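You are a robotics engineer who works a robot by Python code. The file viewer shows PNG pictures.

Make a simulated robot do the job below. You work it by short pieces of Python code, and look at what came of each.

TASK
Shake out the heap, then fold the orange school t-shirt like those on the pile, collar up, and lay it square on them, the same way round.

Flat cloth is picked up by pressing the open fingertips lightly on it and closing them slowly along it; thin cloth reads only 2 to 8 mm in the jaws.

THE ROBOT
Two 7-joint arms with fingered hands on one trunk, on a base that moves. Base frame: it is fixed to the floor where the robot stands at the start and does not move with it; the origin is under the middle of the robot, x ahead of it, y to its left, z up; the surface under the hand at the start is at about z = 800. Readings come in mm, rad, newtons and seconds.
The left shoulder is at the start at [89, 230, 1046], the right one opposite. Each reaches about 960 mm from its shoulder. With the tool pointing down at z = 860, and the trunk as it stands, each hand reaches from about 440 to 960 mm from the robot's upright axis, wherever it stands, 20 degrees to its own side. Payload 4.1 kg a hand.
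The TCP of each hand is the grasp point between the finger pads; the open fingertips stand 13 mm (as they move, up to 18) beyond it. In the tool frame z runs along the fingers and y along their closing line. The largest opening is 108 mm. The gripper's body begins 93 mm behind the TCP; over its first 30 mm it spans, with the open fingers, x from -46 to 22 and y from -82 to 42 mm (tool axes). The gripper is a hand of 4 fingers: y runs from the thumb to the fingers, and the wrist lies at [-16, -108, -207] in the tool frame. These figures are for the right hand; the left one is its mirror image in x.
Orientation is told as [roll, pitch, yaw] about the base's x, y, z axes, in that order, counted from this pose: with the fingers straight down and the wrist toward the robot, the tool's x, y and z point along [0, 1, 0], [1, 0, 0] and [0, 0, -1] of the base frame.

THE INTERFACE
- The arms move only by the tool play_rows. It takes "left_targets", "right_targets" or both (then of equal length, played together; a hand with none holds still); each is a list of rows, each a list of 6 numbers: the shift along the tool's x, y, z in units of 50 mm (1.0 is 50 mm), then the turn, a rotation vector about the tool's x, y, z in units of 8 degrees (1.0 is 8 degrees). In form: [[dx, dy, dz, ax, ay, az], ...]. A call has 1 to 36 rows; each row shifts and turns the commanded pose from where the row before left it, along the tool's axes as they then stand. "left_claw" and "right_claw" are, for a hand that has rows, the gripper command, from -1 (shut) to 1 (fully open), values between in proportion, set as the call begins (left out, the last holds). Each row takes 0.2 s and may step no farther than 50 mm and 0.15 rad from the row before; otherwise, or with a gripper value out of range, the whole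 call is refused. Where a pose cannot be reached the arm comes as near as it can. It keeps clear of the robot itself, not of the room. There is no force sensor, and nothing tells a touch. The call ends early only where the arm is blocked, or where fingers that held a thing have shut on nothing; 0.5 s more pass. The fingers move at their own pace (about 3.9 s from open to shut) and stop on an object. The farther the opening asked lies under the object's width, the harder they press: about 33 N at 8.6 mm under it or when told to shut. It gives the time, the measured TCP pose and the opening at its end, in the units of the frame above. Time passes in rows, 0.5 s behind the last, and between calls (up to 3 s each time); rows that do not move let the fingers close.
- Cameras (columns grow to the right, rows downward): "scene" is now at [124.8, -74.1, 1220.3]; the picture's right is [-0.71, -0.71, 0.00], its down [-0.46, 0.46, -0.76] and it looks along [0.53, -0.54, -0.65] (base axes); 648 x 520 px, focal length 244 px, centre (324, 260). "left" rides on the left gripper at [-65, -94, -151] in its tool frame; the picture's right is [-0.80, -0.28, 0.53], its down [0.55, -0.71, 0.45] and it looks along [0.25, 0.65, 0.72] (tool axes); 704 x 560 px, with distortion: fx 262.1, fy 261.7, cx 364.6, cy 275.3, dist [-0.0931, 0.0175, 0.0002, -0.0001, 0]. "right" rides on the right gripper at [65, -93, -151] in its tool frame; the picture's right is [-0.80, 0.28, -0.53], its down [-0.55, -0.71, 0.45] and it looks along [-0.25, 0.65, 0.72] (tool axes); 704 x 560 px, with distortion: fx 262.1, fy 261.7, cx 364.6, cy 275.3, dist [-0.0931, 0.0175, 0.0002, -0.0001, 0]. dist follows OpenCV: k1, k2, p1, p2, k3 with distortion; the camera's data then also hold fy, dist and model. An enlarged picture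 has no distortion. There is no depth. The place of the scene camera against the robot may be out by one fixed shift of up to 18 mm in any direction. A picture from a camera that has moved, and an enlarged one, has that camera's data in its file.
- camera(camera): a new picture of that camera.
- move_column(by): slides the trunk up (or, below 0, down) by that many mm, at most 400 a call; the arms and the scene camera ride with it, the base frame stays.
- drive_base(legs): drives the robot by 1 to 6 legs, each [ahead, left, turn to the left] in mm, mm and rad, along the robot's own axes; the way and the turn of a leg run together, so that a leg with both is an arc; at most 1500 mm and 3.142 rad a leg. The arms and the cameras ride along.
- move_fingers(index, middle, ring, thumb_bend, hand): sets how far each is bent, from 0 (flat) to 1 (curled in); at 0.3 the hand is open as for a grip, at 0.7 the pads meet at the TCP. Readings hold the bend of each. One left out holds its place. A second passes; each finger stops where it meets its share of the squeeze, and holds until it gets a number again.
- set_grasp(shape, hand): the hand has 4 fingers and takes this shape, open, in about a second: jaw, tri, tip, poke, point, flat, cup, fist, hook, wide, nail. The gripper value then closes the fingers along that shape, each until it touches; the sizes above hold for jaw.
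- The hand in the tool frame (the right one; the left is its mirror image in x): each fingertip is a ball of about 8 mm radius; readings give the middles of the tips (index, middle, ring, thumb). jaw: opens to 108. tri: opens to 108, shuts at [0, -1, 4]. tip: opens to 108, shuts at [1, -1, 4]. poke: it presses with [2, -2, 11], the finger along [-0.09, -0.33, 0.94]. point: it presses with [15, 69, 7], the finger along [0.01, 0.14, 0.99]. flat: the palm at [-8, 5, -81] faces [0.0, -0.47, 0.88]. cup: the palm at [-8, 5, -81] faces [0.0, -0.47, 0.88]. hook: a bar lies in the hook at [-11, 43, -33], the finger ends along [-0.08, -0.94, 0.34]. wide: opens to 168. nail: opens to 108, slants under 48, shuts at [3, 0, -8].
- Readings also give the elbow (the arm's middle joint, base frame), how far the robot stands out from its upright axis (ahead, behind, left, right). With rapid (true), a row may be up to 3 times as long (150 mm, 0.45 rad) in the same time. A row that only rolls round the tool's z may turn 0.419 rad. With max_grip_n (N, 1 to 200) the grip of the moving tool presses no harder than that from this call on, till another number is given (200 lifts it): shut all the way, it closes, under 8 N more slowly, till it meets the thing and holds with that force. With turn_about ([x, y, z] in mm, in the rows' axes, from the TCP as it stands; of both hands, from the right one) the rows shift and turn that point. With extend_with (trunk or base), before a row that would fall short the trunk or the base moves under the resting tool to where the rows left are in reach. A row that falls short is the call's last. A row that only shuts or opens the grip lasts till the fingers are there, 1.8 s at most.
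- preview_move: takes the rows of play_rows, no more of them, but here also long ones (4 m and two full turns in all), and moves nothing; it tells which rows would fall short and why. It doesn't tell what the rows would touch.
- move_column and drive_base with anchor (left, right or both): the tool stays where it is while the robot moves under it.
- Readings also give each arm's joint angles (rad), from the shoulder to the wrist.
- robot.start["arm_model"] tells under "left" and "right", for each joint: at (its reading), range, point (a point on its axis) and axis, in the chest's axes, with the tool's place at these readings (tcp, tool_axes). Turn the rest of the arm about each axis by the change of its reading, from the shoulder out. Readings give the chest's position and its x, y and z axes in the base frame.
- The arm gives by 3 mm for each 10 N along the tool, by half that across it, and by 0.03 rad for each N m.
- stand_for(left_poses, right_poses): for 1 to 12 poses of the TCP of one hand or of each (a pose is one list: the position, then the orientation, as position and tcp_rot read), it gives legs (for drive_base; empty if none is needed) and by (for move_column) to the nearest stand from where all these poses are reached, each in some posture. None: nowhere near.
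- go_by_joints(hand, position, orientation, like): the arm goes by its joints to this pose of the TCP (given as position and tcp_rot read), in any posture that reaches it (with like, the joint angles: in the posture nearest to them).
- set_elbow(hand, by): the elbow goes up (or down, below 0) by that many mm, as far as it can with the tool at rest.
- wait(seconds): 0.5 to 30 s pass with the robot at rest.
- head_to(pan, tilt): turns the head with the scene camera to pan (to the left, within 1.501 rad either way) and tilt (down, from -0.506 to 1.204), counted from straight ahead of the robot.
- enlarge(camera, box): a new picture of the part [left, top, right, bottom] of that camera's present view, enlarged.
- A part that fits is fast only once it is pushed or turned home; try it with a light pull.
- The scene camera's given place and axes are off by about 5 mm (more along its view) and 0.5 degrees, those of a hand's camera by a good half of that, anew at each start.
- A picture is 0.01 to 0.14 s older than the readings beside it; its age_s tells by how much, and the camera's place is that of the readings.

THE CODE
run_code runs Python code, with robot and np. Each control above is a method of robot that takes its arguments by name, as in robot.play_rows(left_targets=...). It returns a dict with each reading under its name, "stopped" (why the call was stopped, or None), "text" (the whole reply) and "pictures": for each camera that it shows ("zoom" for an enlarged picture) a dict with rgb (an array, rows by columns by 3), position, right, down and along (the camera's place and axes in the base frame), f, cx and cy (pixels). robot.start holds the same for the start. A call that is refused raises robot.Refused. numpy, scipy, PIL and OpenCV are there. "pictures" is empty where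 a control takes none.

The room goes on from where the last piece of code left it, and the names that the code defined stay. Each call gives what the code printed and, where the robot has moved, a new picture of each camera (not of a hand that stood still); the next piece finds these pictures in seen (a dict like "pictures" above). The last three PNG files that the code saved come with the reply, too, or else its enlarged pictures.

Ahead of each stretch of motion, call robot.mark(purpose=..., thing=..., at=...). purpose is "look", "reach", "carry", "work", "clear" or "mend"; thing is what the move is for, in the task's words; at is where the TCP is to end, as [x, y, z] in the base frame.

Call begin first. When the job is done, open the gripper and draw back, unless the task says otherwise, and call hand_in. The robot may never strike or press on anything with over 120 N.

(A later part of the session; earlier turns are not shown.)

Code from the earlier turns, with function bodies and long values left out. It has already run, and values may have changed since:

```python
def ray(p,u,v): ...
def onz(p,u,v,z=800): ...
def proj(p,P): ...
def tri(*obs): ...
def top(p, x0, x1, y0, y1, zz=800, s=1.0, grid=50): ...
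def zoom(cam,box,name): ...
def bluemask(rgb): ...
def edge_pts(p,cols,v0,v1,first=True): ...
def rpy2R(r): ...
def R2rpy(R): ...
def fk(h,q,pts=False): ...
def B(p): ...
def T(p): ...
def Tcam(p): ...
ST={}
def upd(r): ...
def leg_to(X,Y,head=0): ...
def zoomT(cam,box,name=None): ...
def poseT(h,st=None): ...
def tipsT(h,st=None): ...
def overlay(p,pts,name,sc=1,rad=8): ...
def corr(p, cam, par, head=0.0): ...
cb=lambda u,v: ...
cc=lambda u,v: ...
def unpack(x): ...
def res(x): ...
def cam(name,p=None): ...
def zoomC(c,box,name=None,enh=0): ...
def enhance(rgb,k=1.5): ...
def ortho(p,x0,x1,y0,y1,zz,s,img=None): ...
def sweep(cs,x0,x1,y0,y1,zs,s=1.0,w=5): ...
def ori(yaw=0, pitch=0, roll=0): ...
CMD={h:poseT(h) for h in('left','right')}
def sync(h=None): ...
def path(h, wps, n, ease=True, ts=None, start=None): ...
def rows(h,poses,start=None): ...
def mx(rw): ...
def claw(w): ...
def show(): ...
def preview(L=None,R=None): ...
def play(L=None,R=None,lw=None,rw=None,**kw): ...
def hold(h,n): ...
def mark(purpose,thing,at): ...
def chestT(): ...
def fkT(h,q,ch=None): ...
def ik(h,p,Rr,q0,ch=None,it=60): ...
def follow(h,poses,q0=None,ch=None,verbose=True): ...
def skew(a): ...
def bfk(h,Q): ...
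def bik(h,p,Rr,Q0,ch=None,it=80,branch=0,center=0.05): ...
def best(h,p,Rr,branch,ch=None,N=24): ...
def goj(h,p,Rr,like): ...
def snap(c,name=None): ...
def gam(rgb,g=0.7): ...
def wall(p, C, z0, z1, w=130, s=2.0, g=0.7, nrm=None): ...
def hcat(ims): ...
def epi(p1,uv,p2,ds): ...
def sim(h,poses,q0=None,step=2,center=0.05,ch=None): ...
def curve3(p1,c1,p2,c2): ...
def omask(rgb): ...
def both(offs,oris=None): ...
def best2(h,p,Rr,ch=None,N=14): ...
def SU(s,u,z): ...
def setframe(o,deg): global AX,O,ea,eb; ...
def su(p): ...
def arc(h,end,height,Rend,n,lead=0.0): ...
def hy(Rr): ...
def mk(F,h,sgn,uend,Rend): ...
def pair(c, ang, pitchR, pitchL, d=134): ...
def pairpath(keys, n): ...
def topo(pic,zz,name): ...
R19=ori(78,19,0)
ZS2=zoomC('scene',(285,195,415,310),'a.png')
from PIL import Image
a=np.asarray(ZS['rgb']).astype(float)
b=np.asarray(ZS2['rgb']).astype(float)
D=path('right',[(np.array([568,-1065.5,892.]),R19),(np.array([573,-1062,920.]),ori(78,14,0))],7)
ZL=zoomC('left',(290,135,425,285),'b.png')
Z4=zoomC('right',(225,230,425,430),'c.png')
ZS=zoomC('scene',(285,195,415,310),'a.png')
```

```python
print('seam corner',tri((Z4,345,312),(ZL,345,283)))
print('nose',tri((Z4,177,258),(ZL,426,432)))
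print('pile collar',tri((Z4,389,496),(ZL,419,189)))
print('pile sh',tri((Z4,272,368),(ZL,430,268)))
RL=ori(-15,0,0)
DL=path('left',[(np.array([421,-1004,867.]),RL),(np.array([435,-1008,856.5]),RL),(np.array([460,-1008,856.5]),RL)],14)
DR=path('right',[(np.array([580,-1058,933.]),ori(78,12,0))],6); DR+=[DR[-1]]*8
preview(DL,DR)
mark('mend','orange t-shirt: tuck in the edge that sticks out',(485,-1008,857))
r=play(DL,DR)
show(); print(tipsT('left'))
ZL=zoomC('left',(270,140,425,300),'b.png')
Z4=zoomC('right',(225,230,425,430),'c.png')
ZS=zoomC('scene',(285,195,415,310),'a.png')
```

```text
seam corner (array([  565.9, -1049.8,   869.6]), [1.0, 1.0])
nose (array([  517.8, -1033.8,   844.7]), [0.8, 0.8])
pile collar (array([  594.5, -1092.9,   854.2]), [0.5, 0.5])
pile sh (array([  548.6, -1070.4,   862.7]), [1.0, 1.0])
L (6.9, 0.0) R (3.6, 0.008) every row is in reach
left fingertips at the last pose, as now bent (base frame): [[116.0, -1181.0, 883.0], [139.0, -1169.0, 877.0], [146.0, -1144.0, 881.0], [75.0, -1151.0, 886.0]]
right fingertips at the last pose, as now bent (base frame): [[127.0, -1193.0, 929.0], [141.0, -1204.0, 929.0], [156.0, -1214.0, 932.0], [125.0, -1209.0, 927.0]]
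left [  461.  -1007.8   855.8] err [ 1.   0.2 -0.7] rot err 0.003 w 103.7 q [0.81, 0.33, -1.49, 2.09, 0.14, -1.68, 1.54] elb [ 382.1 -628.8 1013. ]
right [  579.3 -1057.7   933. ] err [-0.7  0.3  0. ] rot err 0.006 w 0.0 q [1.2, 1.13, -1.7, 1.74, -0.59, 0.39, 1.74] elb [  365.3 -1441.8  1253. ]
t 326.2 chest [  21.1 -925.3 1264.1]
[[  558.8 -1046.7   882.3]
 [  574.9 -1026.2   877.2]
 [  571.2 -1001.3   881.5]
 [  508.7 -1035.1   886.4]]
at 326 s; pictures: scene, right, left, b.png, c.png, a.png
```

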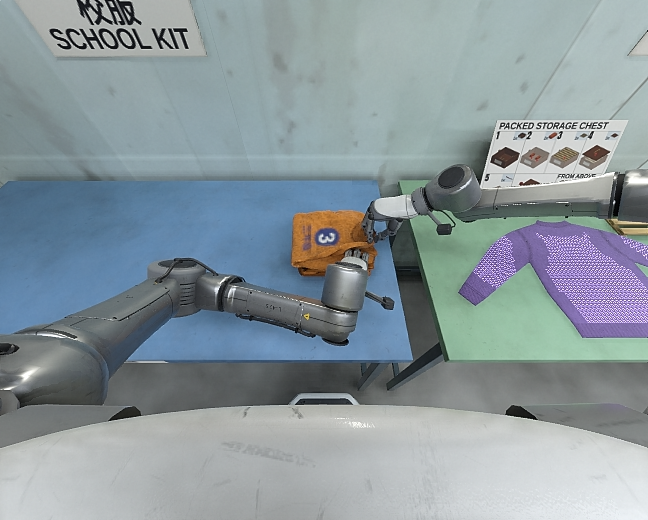

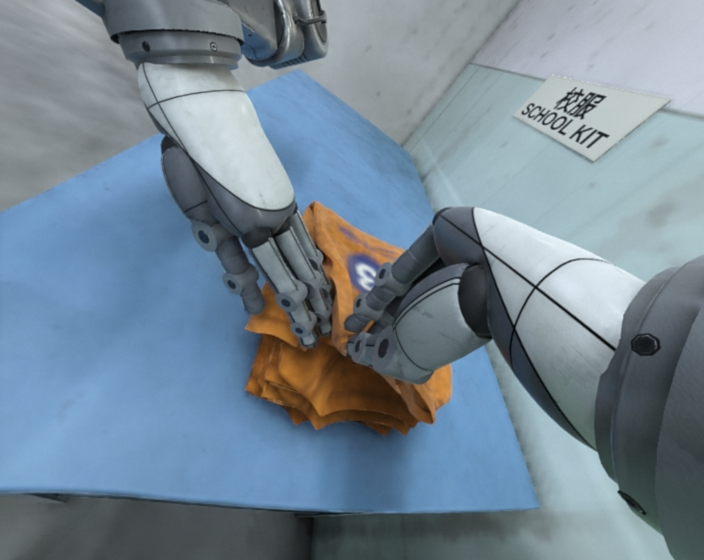

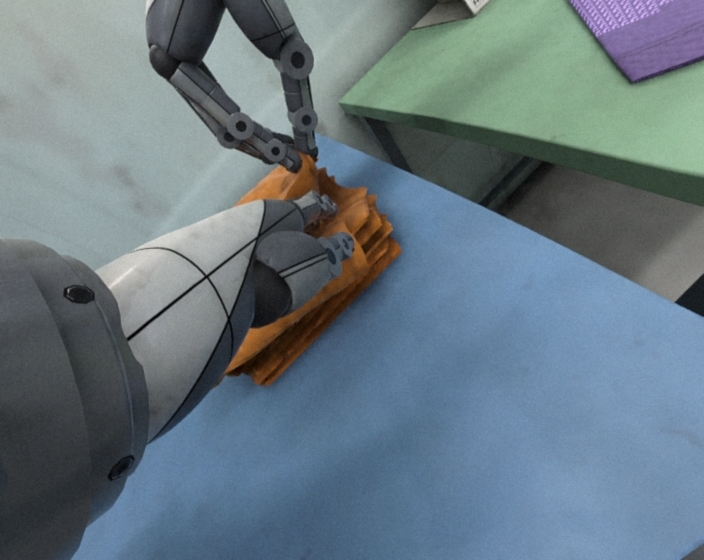

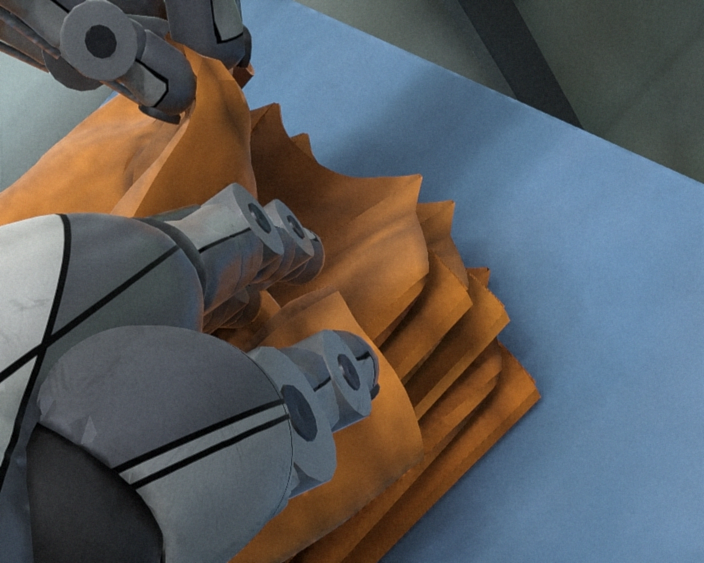

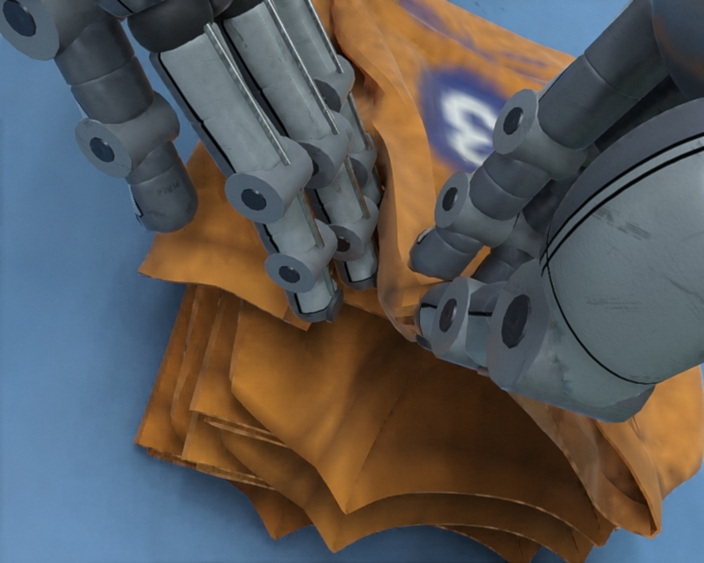

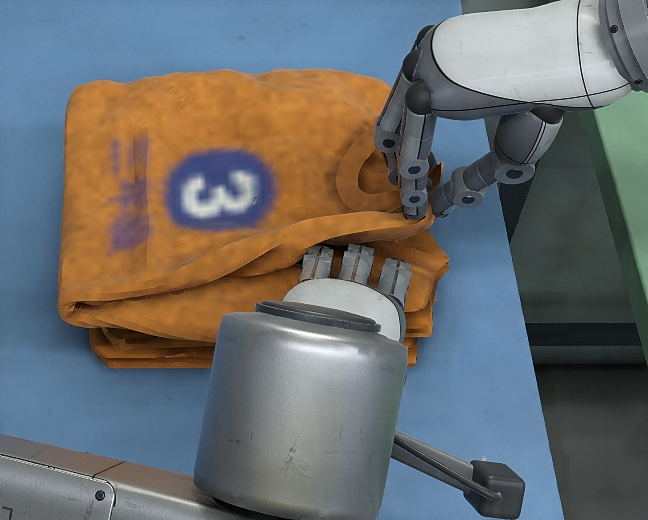

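```python
print(ST['left_fingertips'])
DL=path('left',[(np.array([450,-1008,860.]),RL),(np.array([436,-1008,859.]),RL)],4)
DL+=path('left',[(np.array([436,-1008,852.5]),RL)],3,start=DL[-1])
DL+=path('left',[(np.array([461,-1008,852.5]),RL)],7,start=DL[-1])
r=play(DL,None)
show(); print(tipsT('left'))
ZL=zoomC('left',(270,140,425,300),'b.png')
Z4=zoomC('right',(225,230,425,430),'c.png')
ZS=zoomC('scene',(285,195,415,310),'a.png')
```

```text
[[-12.5, 104.5, -26.3], [11.4, 114.8, -21.2], [34.6, 104.9, -25.5], [-14.1, 53.1, -30.5]]
left [  462.  -1007.4   852.1] err [ 1.   0.6 -0.4] rot err 0.004 w 103.7 q [0.8, 0.33, -1.49, 2.08, 0.14, -1.66, 1.54] elb [ 380.8 -628.2 1013. ]
right [  579.2 -1057.8   933. ] err [-0.8  0.2  0. ] rot err 0.006 w 0.0 q [1.19, 1.13, -1.7, 1.74, -0.59, 0.39, 1.74] elb [  365.3 -1441.8  1253. ]
t 329.5 chest [  21.  -925.3 1264.5]
[[  559.8 -1046.3   878.7]
 [  575.8 -1025.8   873.6]
 [  572.2 -1000.8   877.9]
 [  509.6 -1034.6   882.8]]
at 330 s; pictures: scene, left, b.png, c.png, a.png
```

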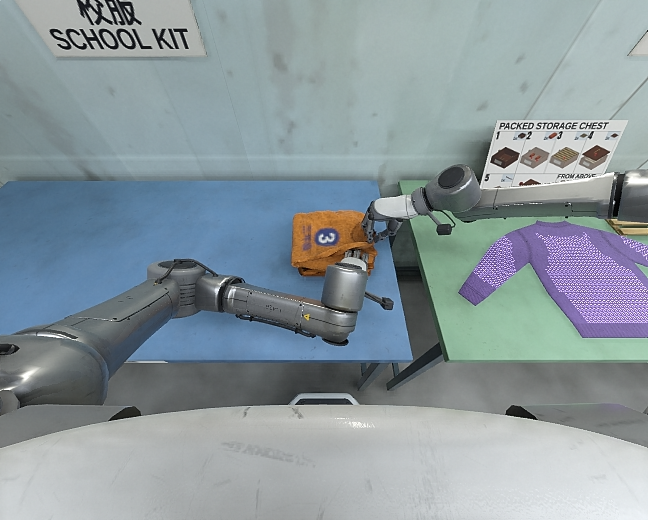

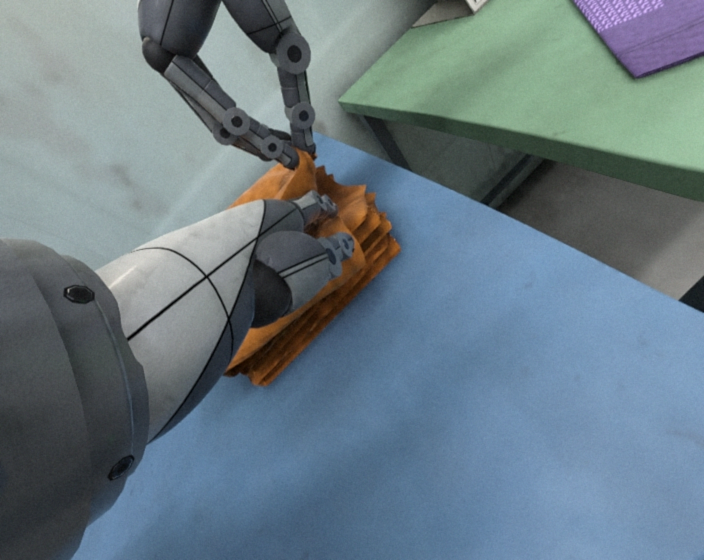

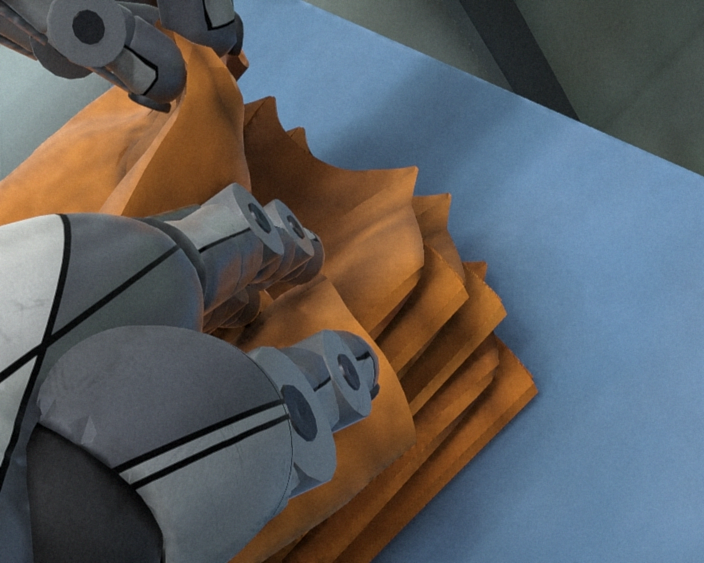

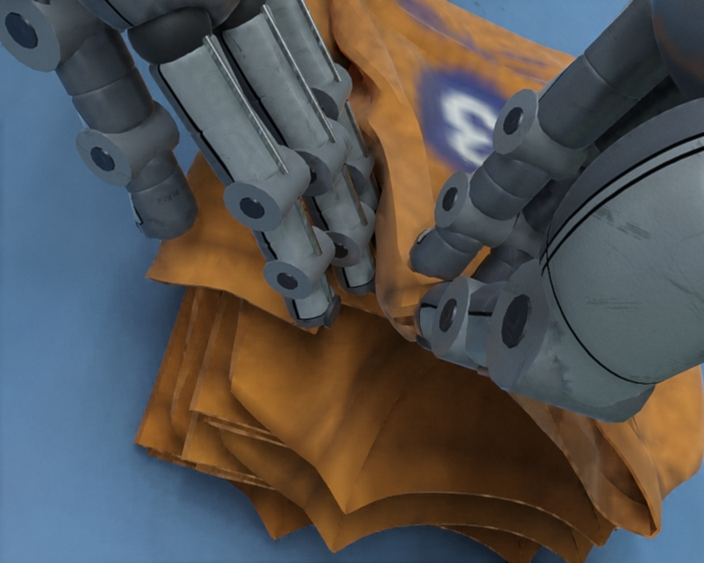

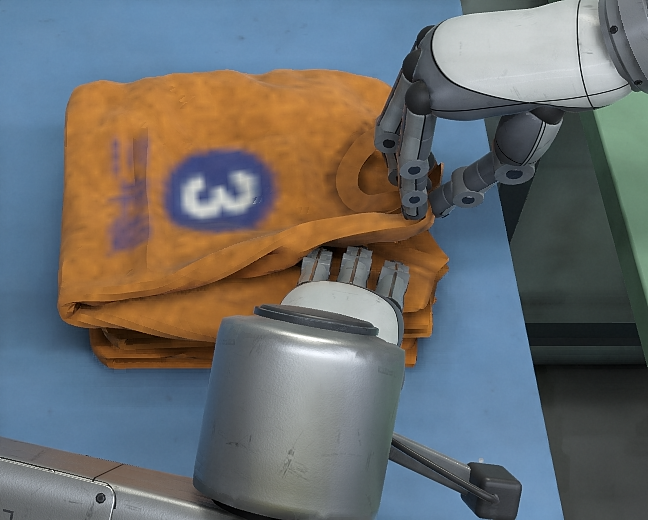

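```python
print(ST['left_fingertips'])
z0=np.array(ST['left_fingertips'])[1]
DL=path('left',[(np.array([455,-1008,860.]),RL),(np.array([438,-1008,859.]),RL)],4)
DL+=path('left',[(np.array([437,-1008,849.]),RL)],3,start=DL[-1])
r=play(DL,None)
def give():
    t=np.array(ST['left_fingertips'])[1]; p=poseT('left')[0]
    return np.round(t-z0,1), np.round(p-CMD['left'][0],1), np.round(tipsT('left')[1],1)
print(give())
ZL=zoomC('left',(270,140,425,300),'b.png')
Z4=zoomC('right',(225,230,425,430),'c.png')
```

```text
[[-12.5, 104.5, -26.3], [11.4, 114.8, -21.2], [34.6, 104.9, -25.5], [-14.1, 53.1, -30.5]]
(array([-0.7,  1. , -1.5]), array([ 0.9, -0.1,  0.1]), array([  552.3, -1027.4,   872.8]))
at 332 s; pictures: scene, left, b.png, c.png
```

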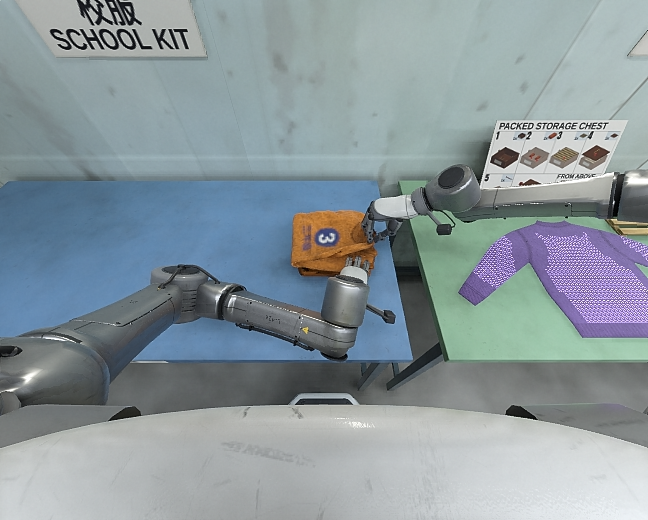

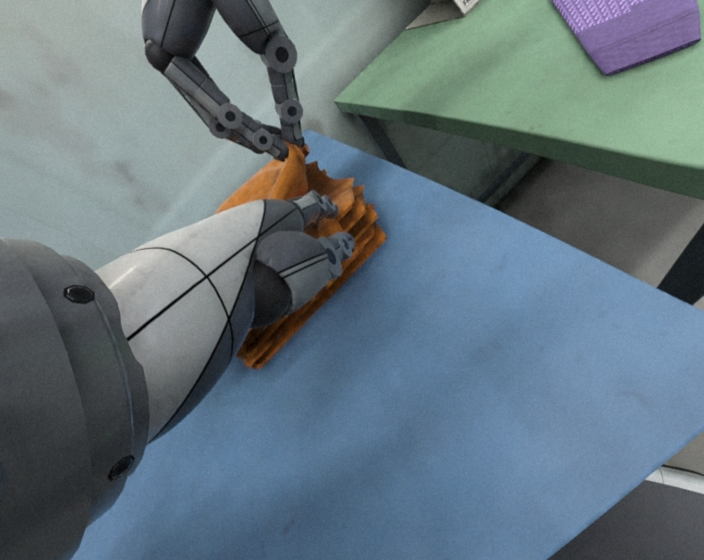

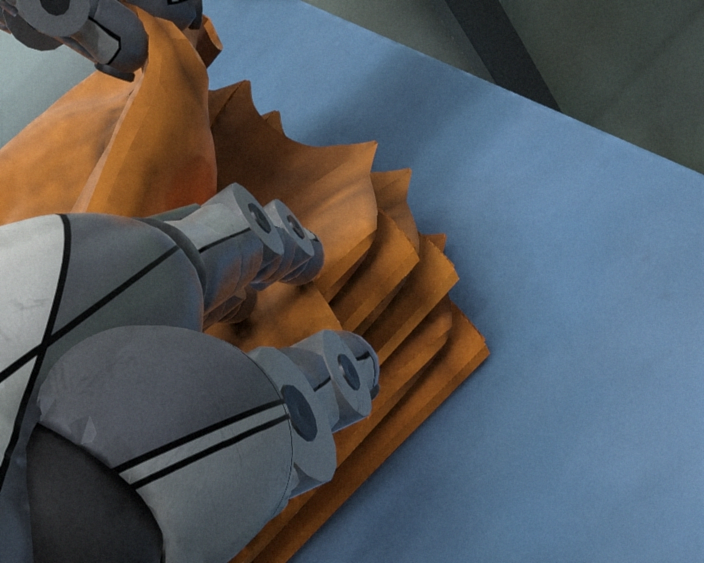

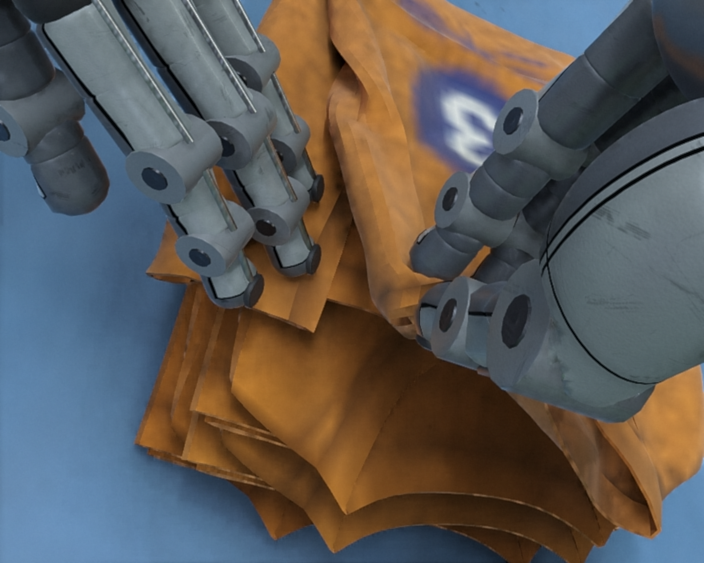

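```python
DL=path('left',[(np.array([440,-1008,848.]),RL),(np.array([461,-1008,848.]),RL)],8)
r=play(DL,None)
print(give())
ZL=zoomC('left',(270,140,425,300),'b.png')
Z4=zoomC('right',(225,230,425,430),'c.png')
ZS=zoomC('scene',(285,195,415,310),'a.png')
```

```text
(array([ 0.3, -0.2, -0.6]), array([ 0.1, -1. ,  1.1]), array([  574.5, -1027.2,   872.7]))
at 334 s; pictures: scene, left, b.png, c.png, a.png
```

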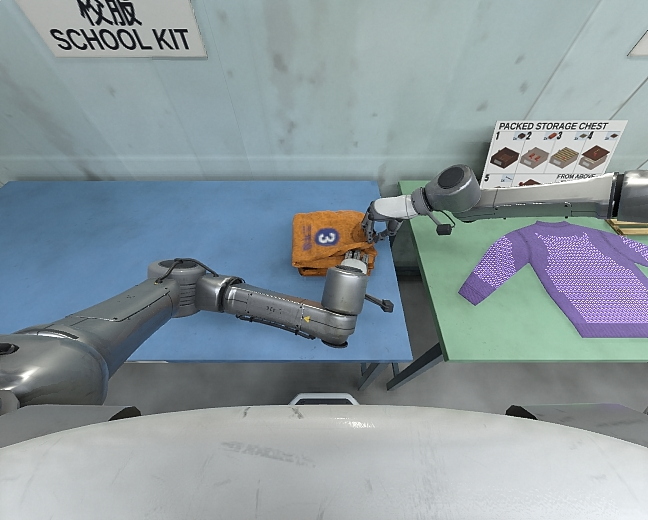

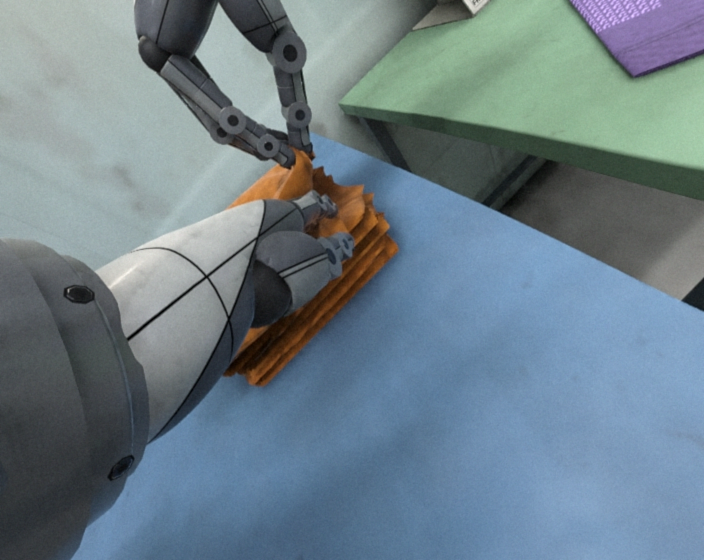

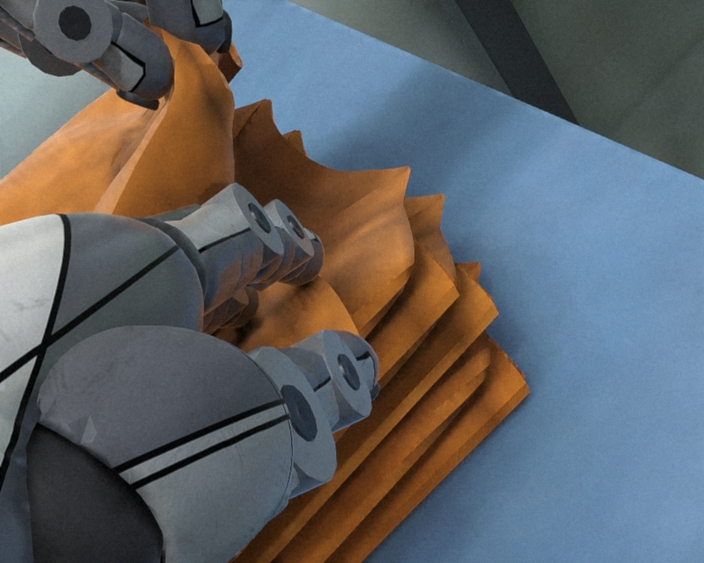

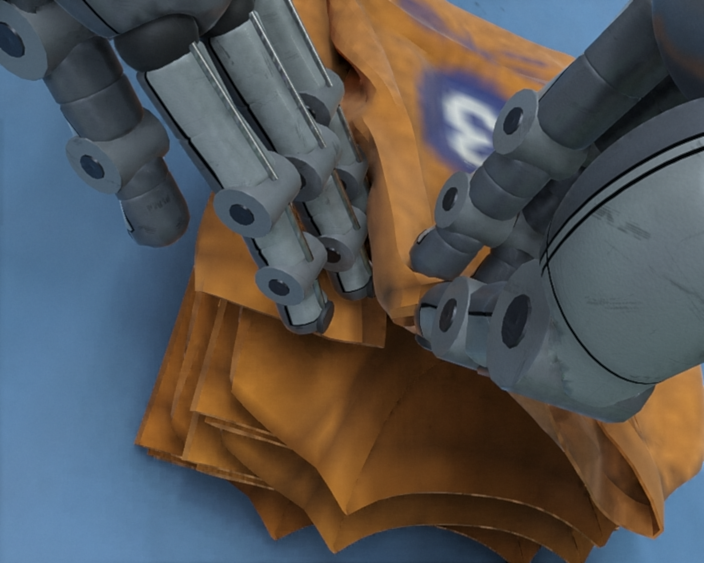

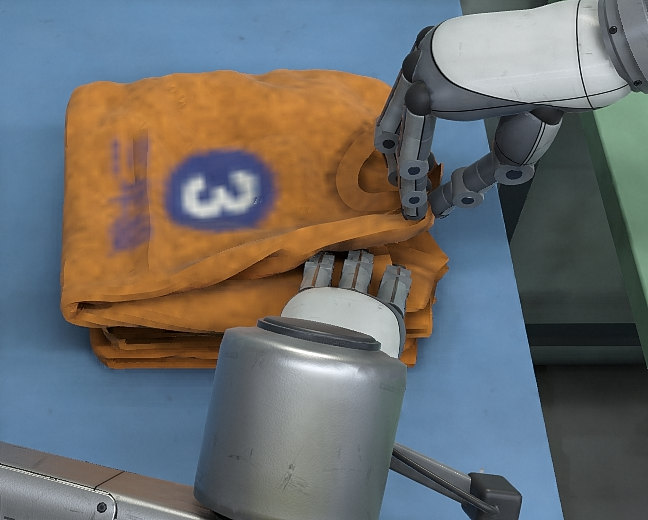

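```python
print([np.round(onz(Z4,195,290,z=z)) for z in (852,858,864)])
DL=path('left',[(np.array([473,-1008,848.]),RL)],5)
r=play(DL,None)
print(give())
ZL=zoomC('left',(230,140,425,390),'b.png')
Z4=zoomC('right',(225,200,425,430),'c.png')
ZS=zoomC('scene',(285,195,415,310),'a.png')
```

```text
[array([  534., -1037.,   852.]), array([  533., -1040.,   858.]), array([  532., -1044.,   864.])]
(array([-0.2, -0.9,  0.6]), array([ 0.3, -0.7,  1.1]), array([  585.9, -1027.3,   871.3]))
at 335 s; pictures: scene, left, b.png, c.png, a.png
```

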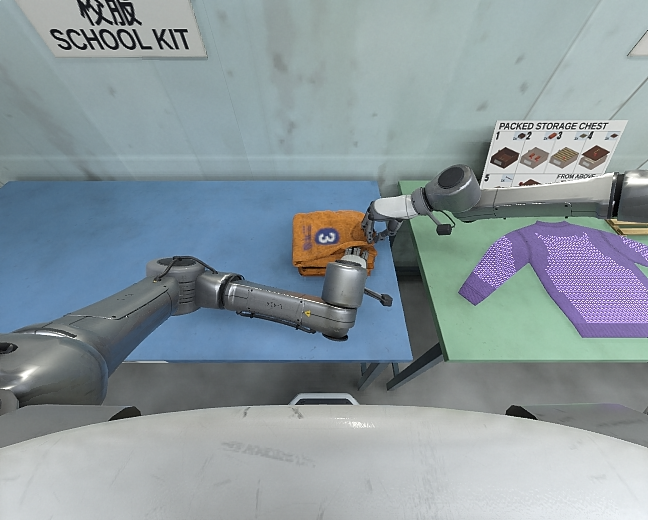

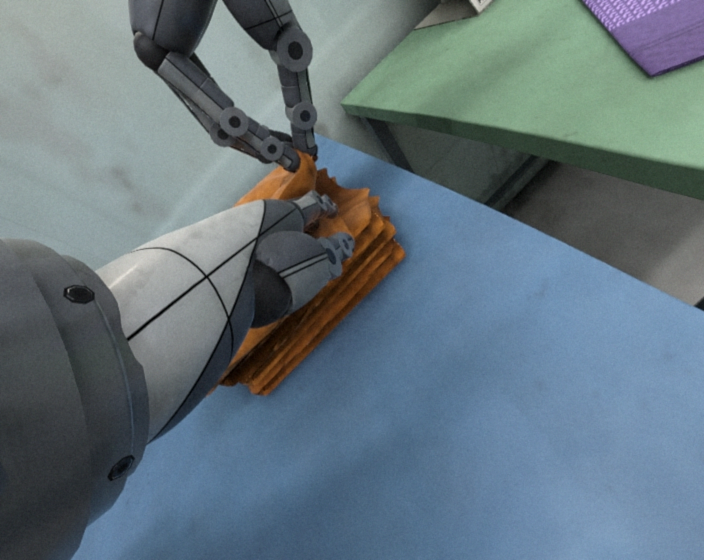

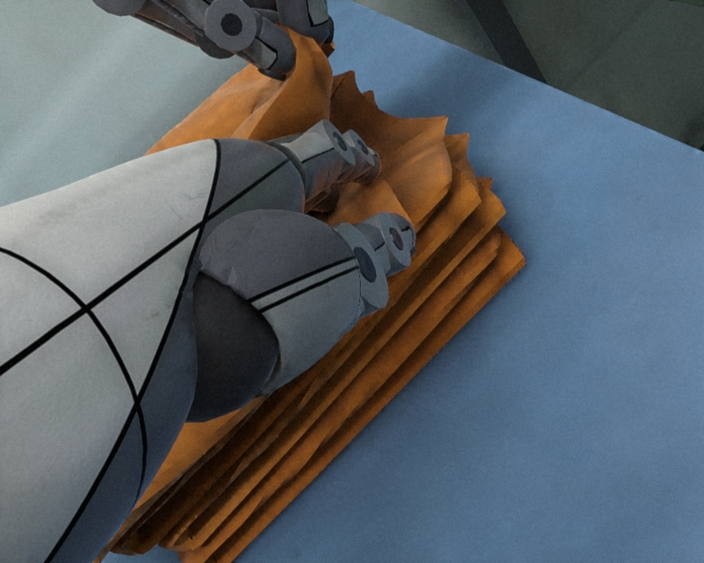

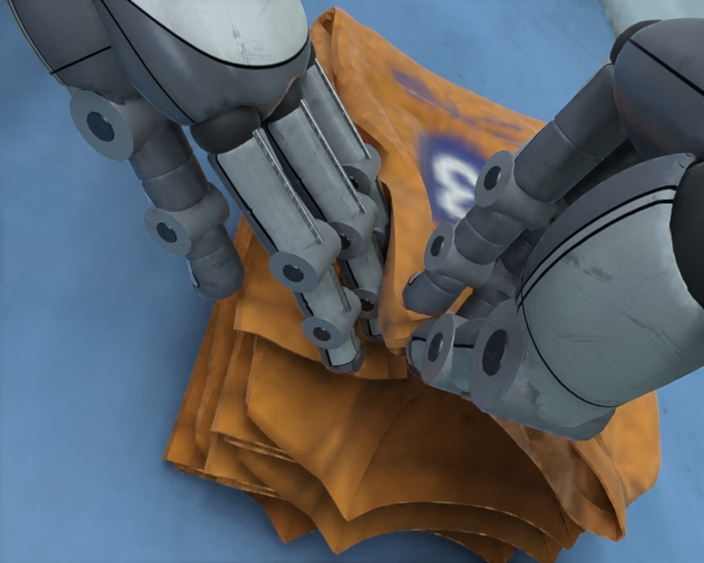

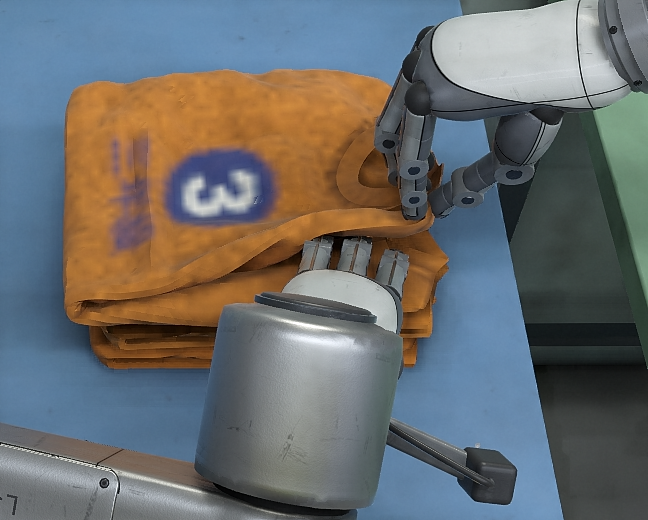

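```python
mark('clear','orange t-shirt: fingers out from under the shoulder',(415,-995,890))
DL=path('left',[(np.array([471,-1008,860.]),RL),(np.array([445,-1006,870.]),RL),(np.array([415,-995,890.]),RL)],10)
r=play(DL,None)
Z4=zoomC('right',(225,200,425,430),'c.png')
ZL=zoomC('left',(280,130,440,300),'b.png')
ZS=zoomC('scene',(285,195,415,310),'a.png')
```

```text
at 338 s; pictures: scene, left, c.png, b.png, a.png
```

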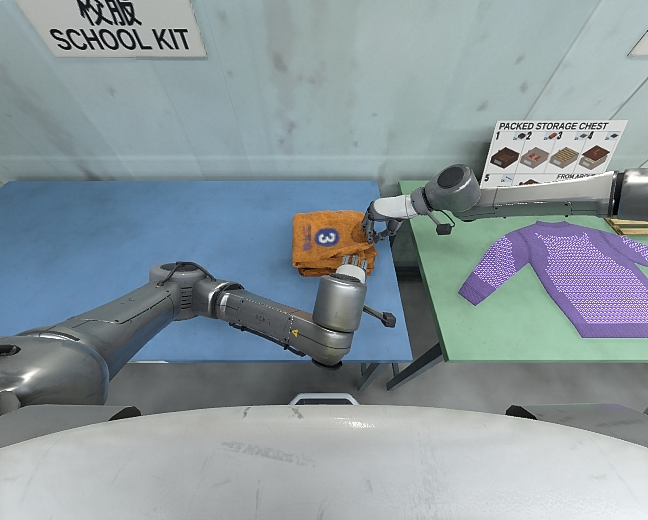

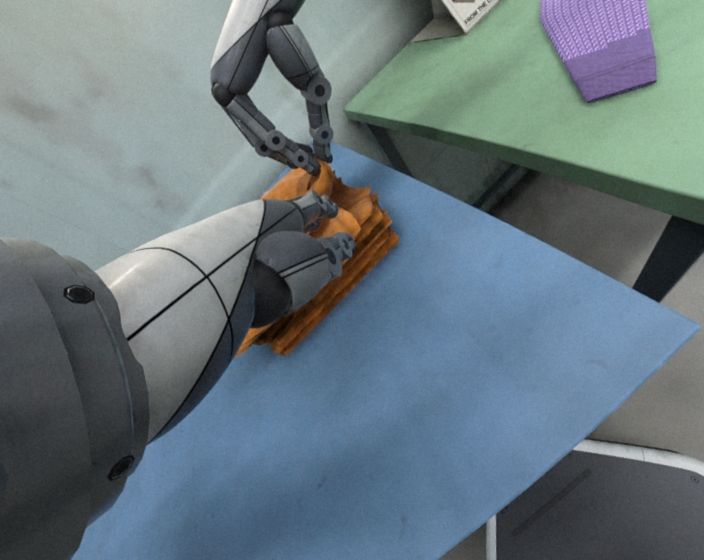

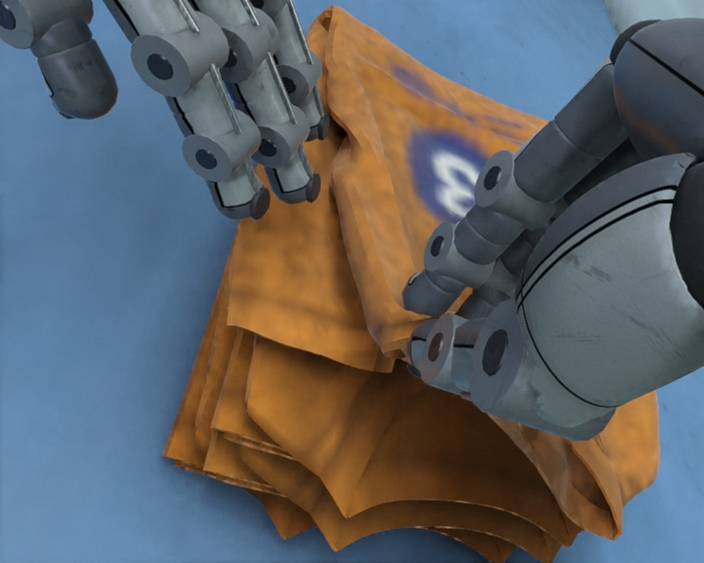

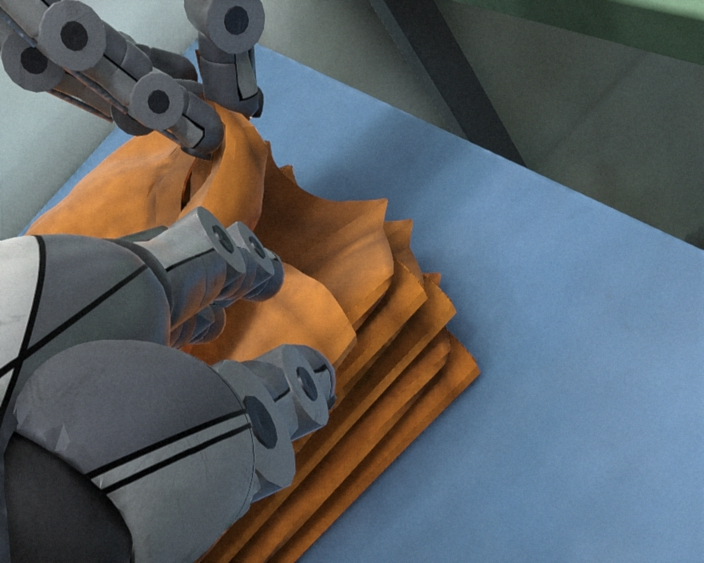

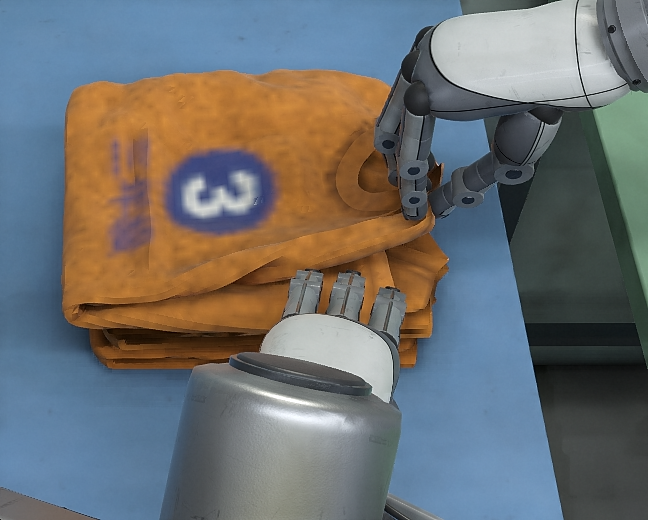

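```python
mark('mend','orange t-shirt: lay the shoulder back',(560,-1072,886))
R10=ori(78,10,0)
DR=path('right',[(np.array([567,-1066,910.]),R10),(np.array([560,-1072,886.]),R10)],8)
r=play(None,DR)
show()
Z4=zoomC('right',(225,200,425,430),'c.png')
ZL=zoomC('left',(280,130,440,300),'b.png')
ZS=zoomC('scene',(285,195,415,310),'a.png')
```

```text
left [ 415.5 -995.3  889.6] err [ 0.5 -0.3 -0.4] rot err 0.004 w 103.7 q [0.79, 0.32, -1.51, 2.26, 0.13, -1.85, 1.57] elb [ 377.1 -629.7 1009. ]
right [  559.8 -1071.4   886.5] err [-0.2  0.6  0.5] rot err 0.006 w 0.0 q [1.12, 1.12, -1.72, 1.73, -0.62, 0.35, 1.7] elb [  359.7 -1444.1  1232. ]
t 339.9 chest [  20.9 -925.2 1265.1]
at 340 s; pictures: scene, right, c.png, b.png, a.png
```

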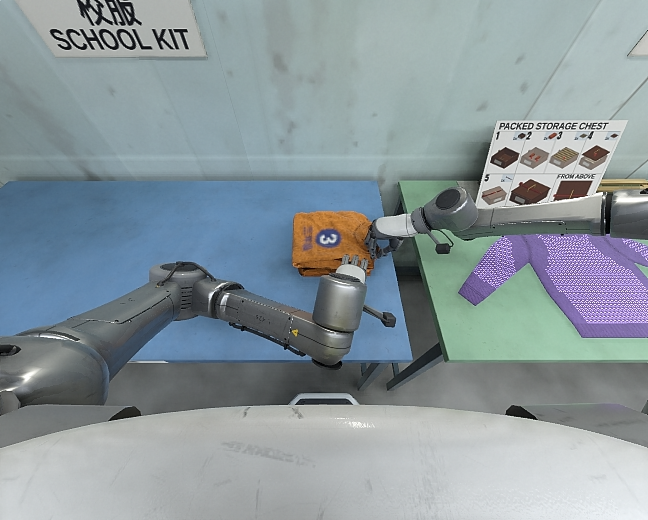

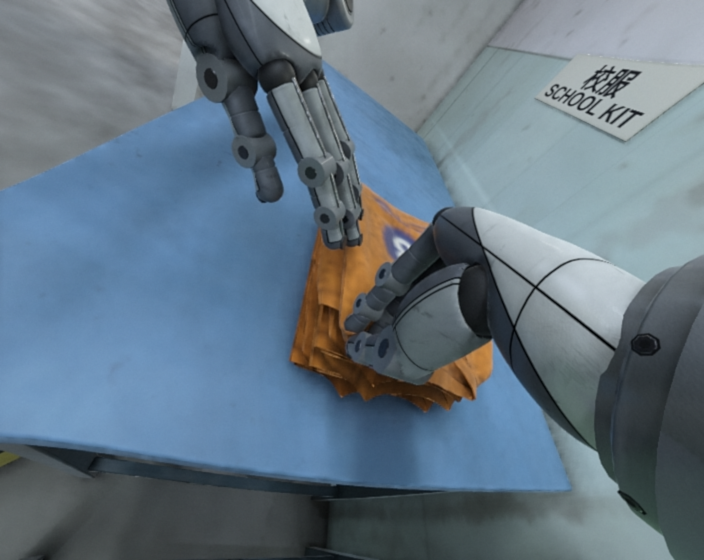

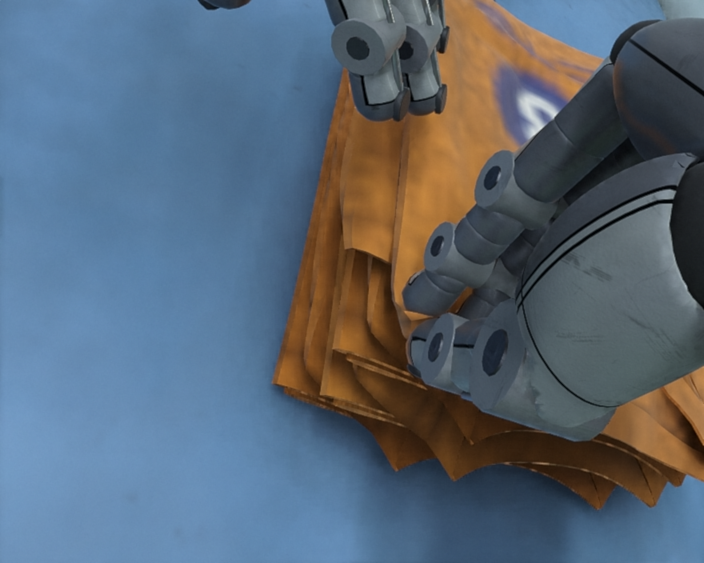

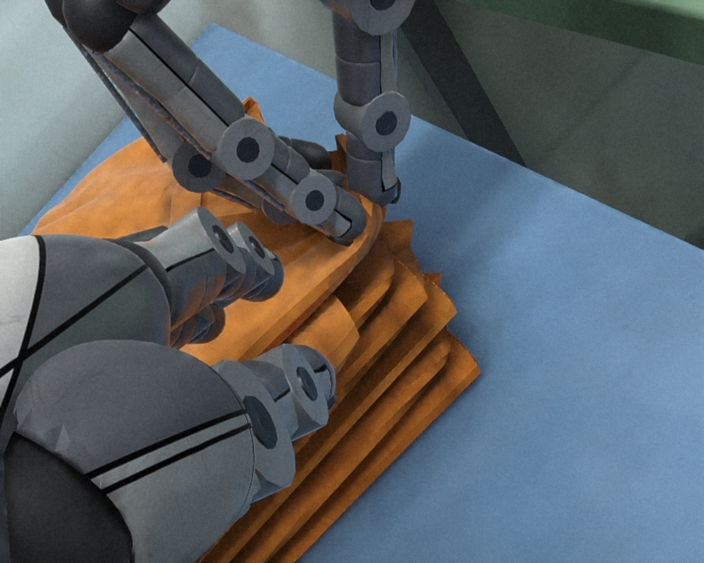

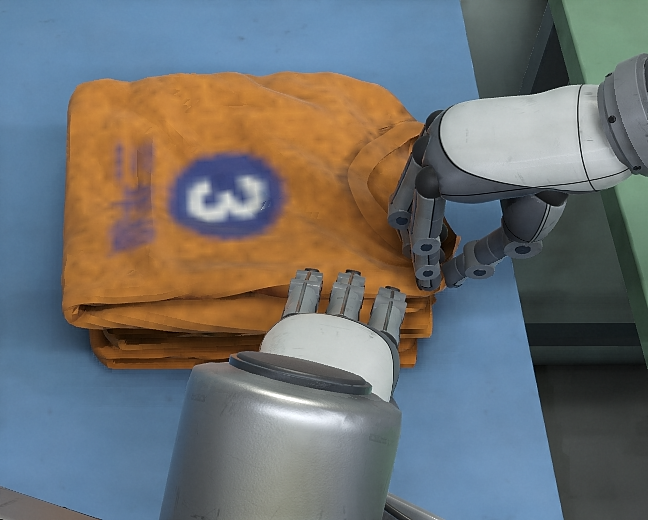

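```python
mark('clear','orange t-shirt on the pile',(550,-1125,935))
DR=path('right',[(np.array([557,-1084,886.]),R10)],4,ease=False)
DR+=path('right',[(np.array([554,-1100,892.]),R10),(np.array([550,-1125,935.]),ori(78,6,0))],7,start=DR[-1])
r=play(None,DR,rw=22)
show()
Z4=zoomC('right',(225,170,425,400),'c.png')
ZL=zoomC('left',(280,130,440,300),'b.png')
ZS=zoomC('scene',(285,195,415,310),'a.png')
```

```text
left [ 415.5 -995.3  889.6] err [ 0.5 -0.3 -0.4] rot err 0.004 w 103.7 q [0.79, 0.32, -1.51, 2.26, 0.13, -1.84, 1.57] elb [ 377.1 -629.7 1009. ]
right [  549.6 -1124.5   934.5] err [-0.4  0.5 -0.5] rot err 0.004 w 20.8 q [1.24, 1.27, -1.78, 1.81, -0.67, 0.44, 1.77] elb [  332.3 -1469.5  1288. ]
t 342.6 chest [  20.8 -925.5 1265. ]
at 343 s; pictures: scene, right, c.png, b.png, a.png
```

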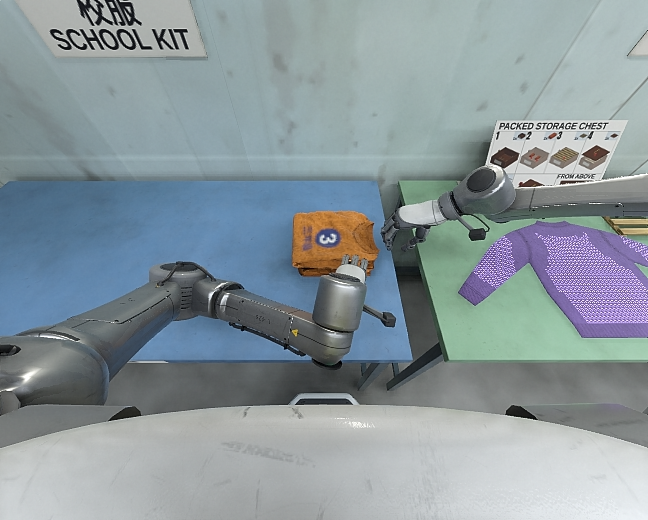

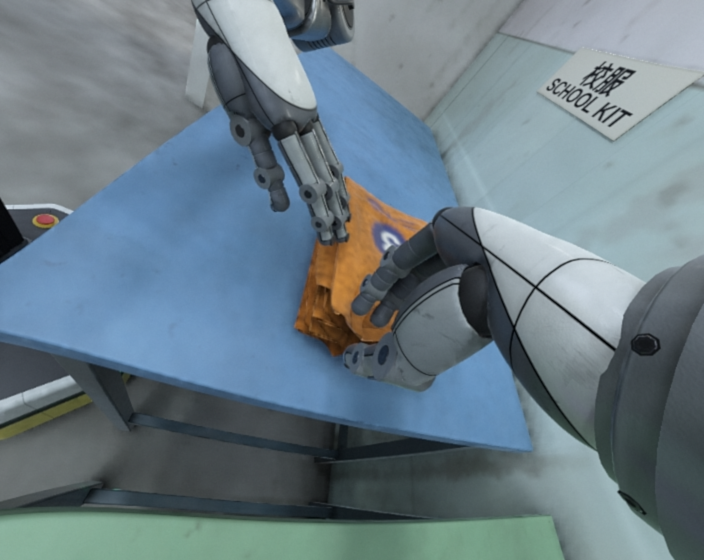

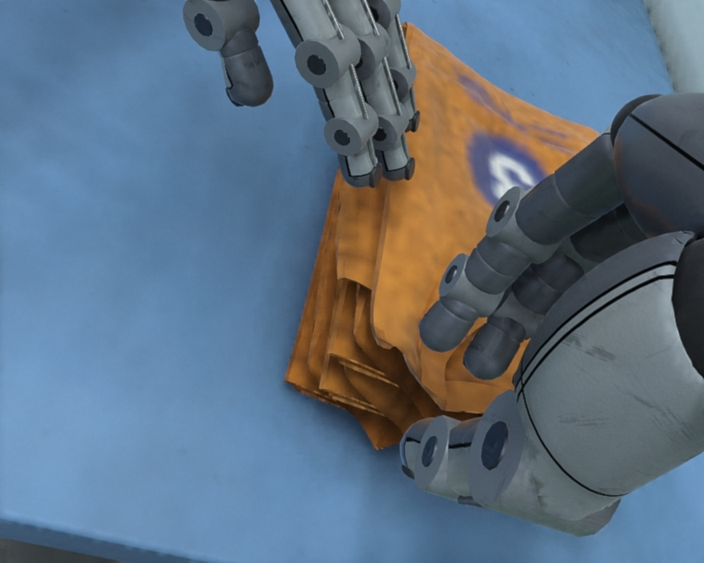

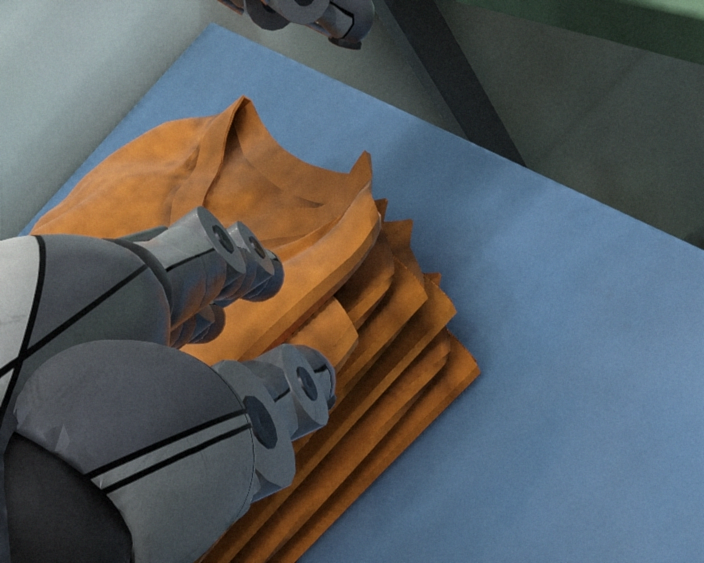

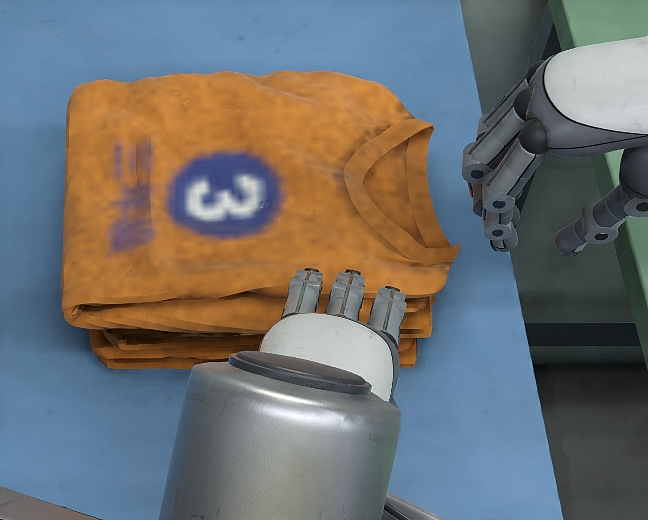

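```python
EL=path('left',[(np.array([425,-930,925.]),ori(-25,0,0)),(np.array([470,-700,985.]),ori(-45,0,0))],16)
ER=path('right',[(np.array([535,-1160,1030.]),ori(70,0,0))],16)
preview(EL,ER)
mark('clear','hands away from the pile',(535,-1160,1030))
r=play(EL,ER,lw=108,rw=108)
show()
ZS=zoomC('scene',(280,195,395,290),'a.png')
snap('left','b.png'); snap('right','c.png')
```

```text
L (23.8, 0.055) R (7.6, 0.013) every row is in reach
left fingertips at the last pose, as now bent (base frame): [[196.0, -927.0, 1012.0], [222.0, -927.0, 1006.0], [240.0, -910.0, 1011.0], [174.0, -881.0, 1015.0]]
right fingertips at the last pose, as now bent (base frame): [[59.0, -1256.0, 1025.0], [72.0, -1268.0, 1026.0], [85.0, -1281.0, 1029.0], [39.0, -1291.0, 1027.0]]
left [ 470.2 -700.5  984.8] err [ 0.2 -0.5 -0.2] rot err 0.006 w 103.7 q [1.82, 1.42, -2.53, 2.42, -0.04, -0.37, 1.6] elb [ 292.1 -377.  1410. ]
right [  534.5 -1158.6  1030.1] err [-0.5  1.4  0.1] rot err 0.002 w 105.0 q [1.59, 1.44, -1.96, 1.94, -0.83, 0.51, 2.15] elb [  293.5 -1480.1  1378. ]
t 347.8 chest [  20.5 -923.8 1265.9]
at 348 s; pictures: scene, right, left, a.png, b.png, c.png
```

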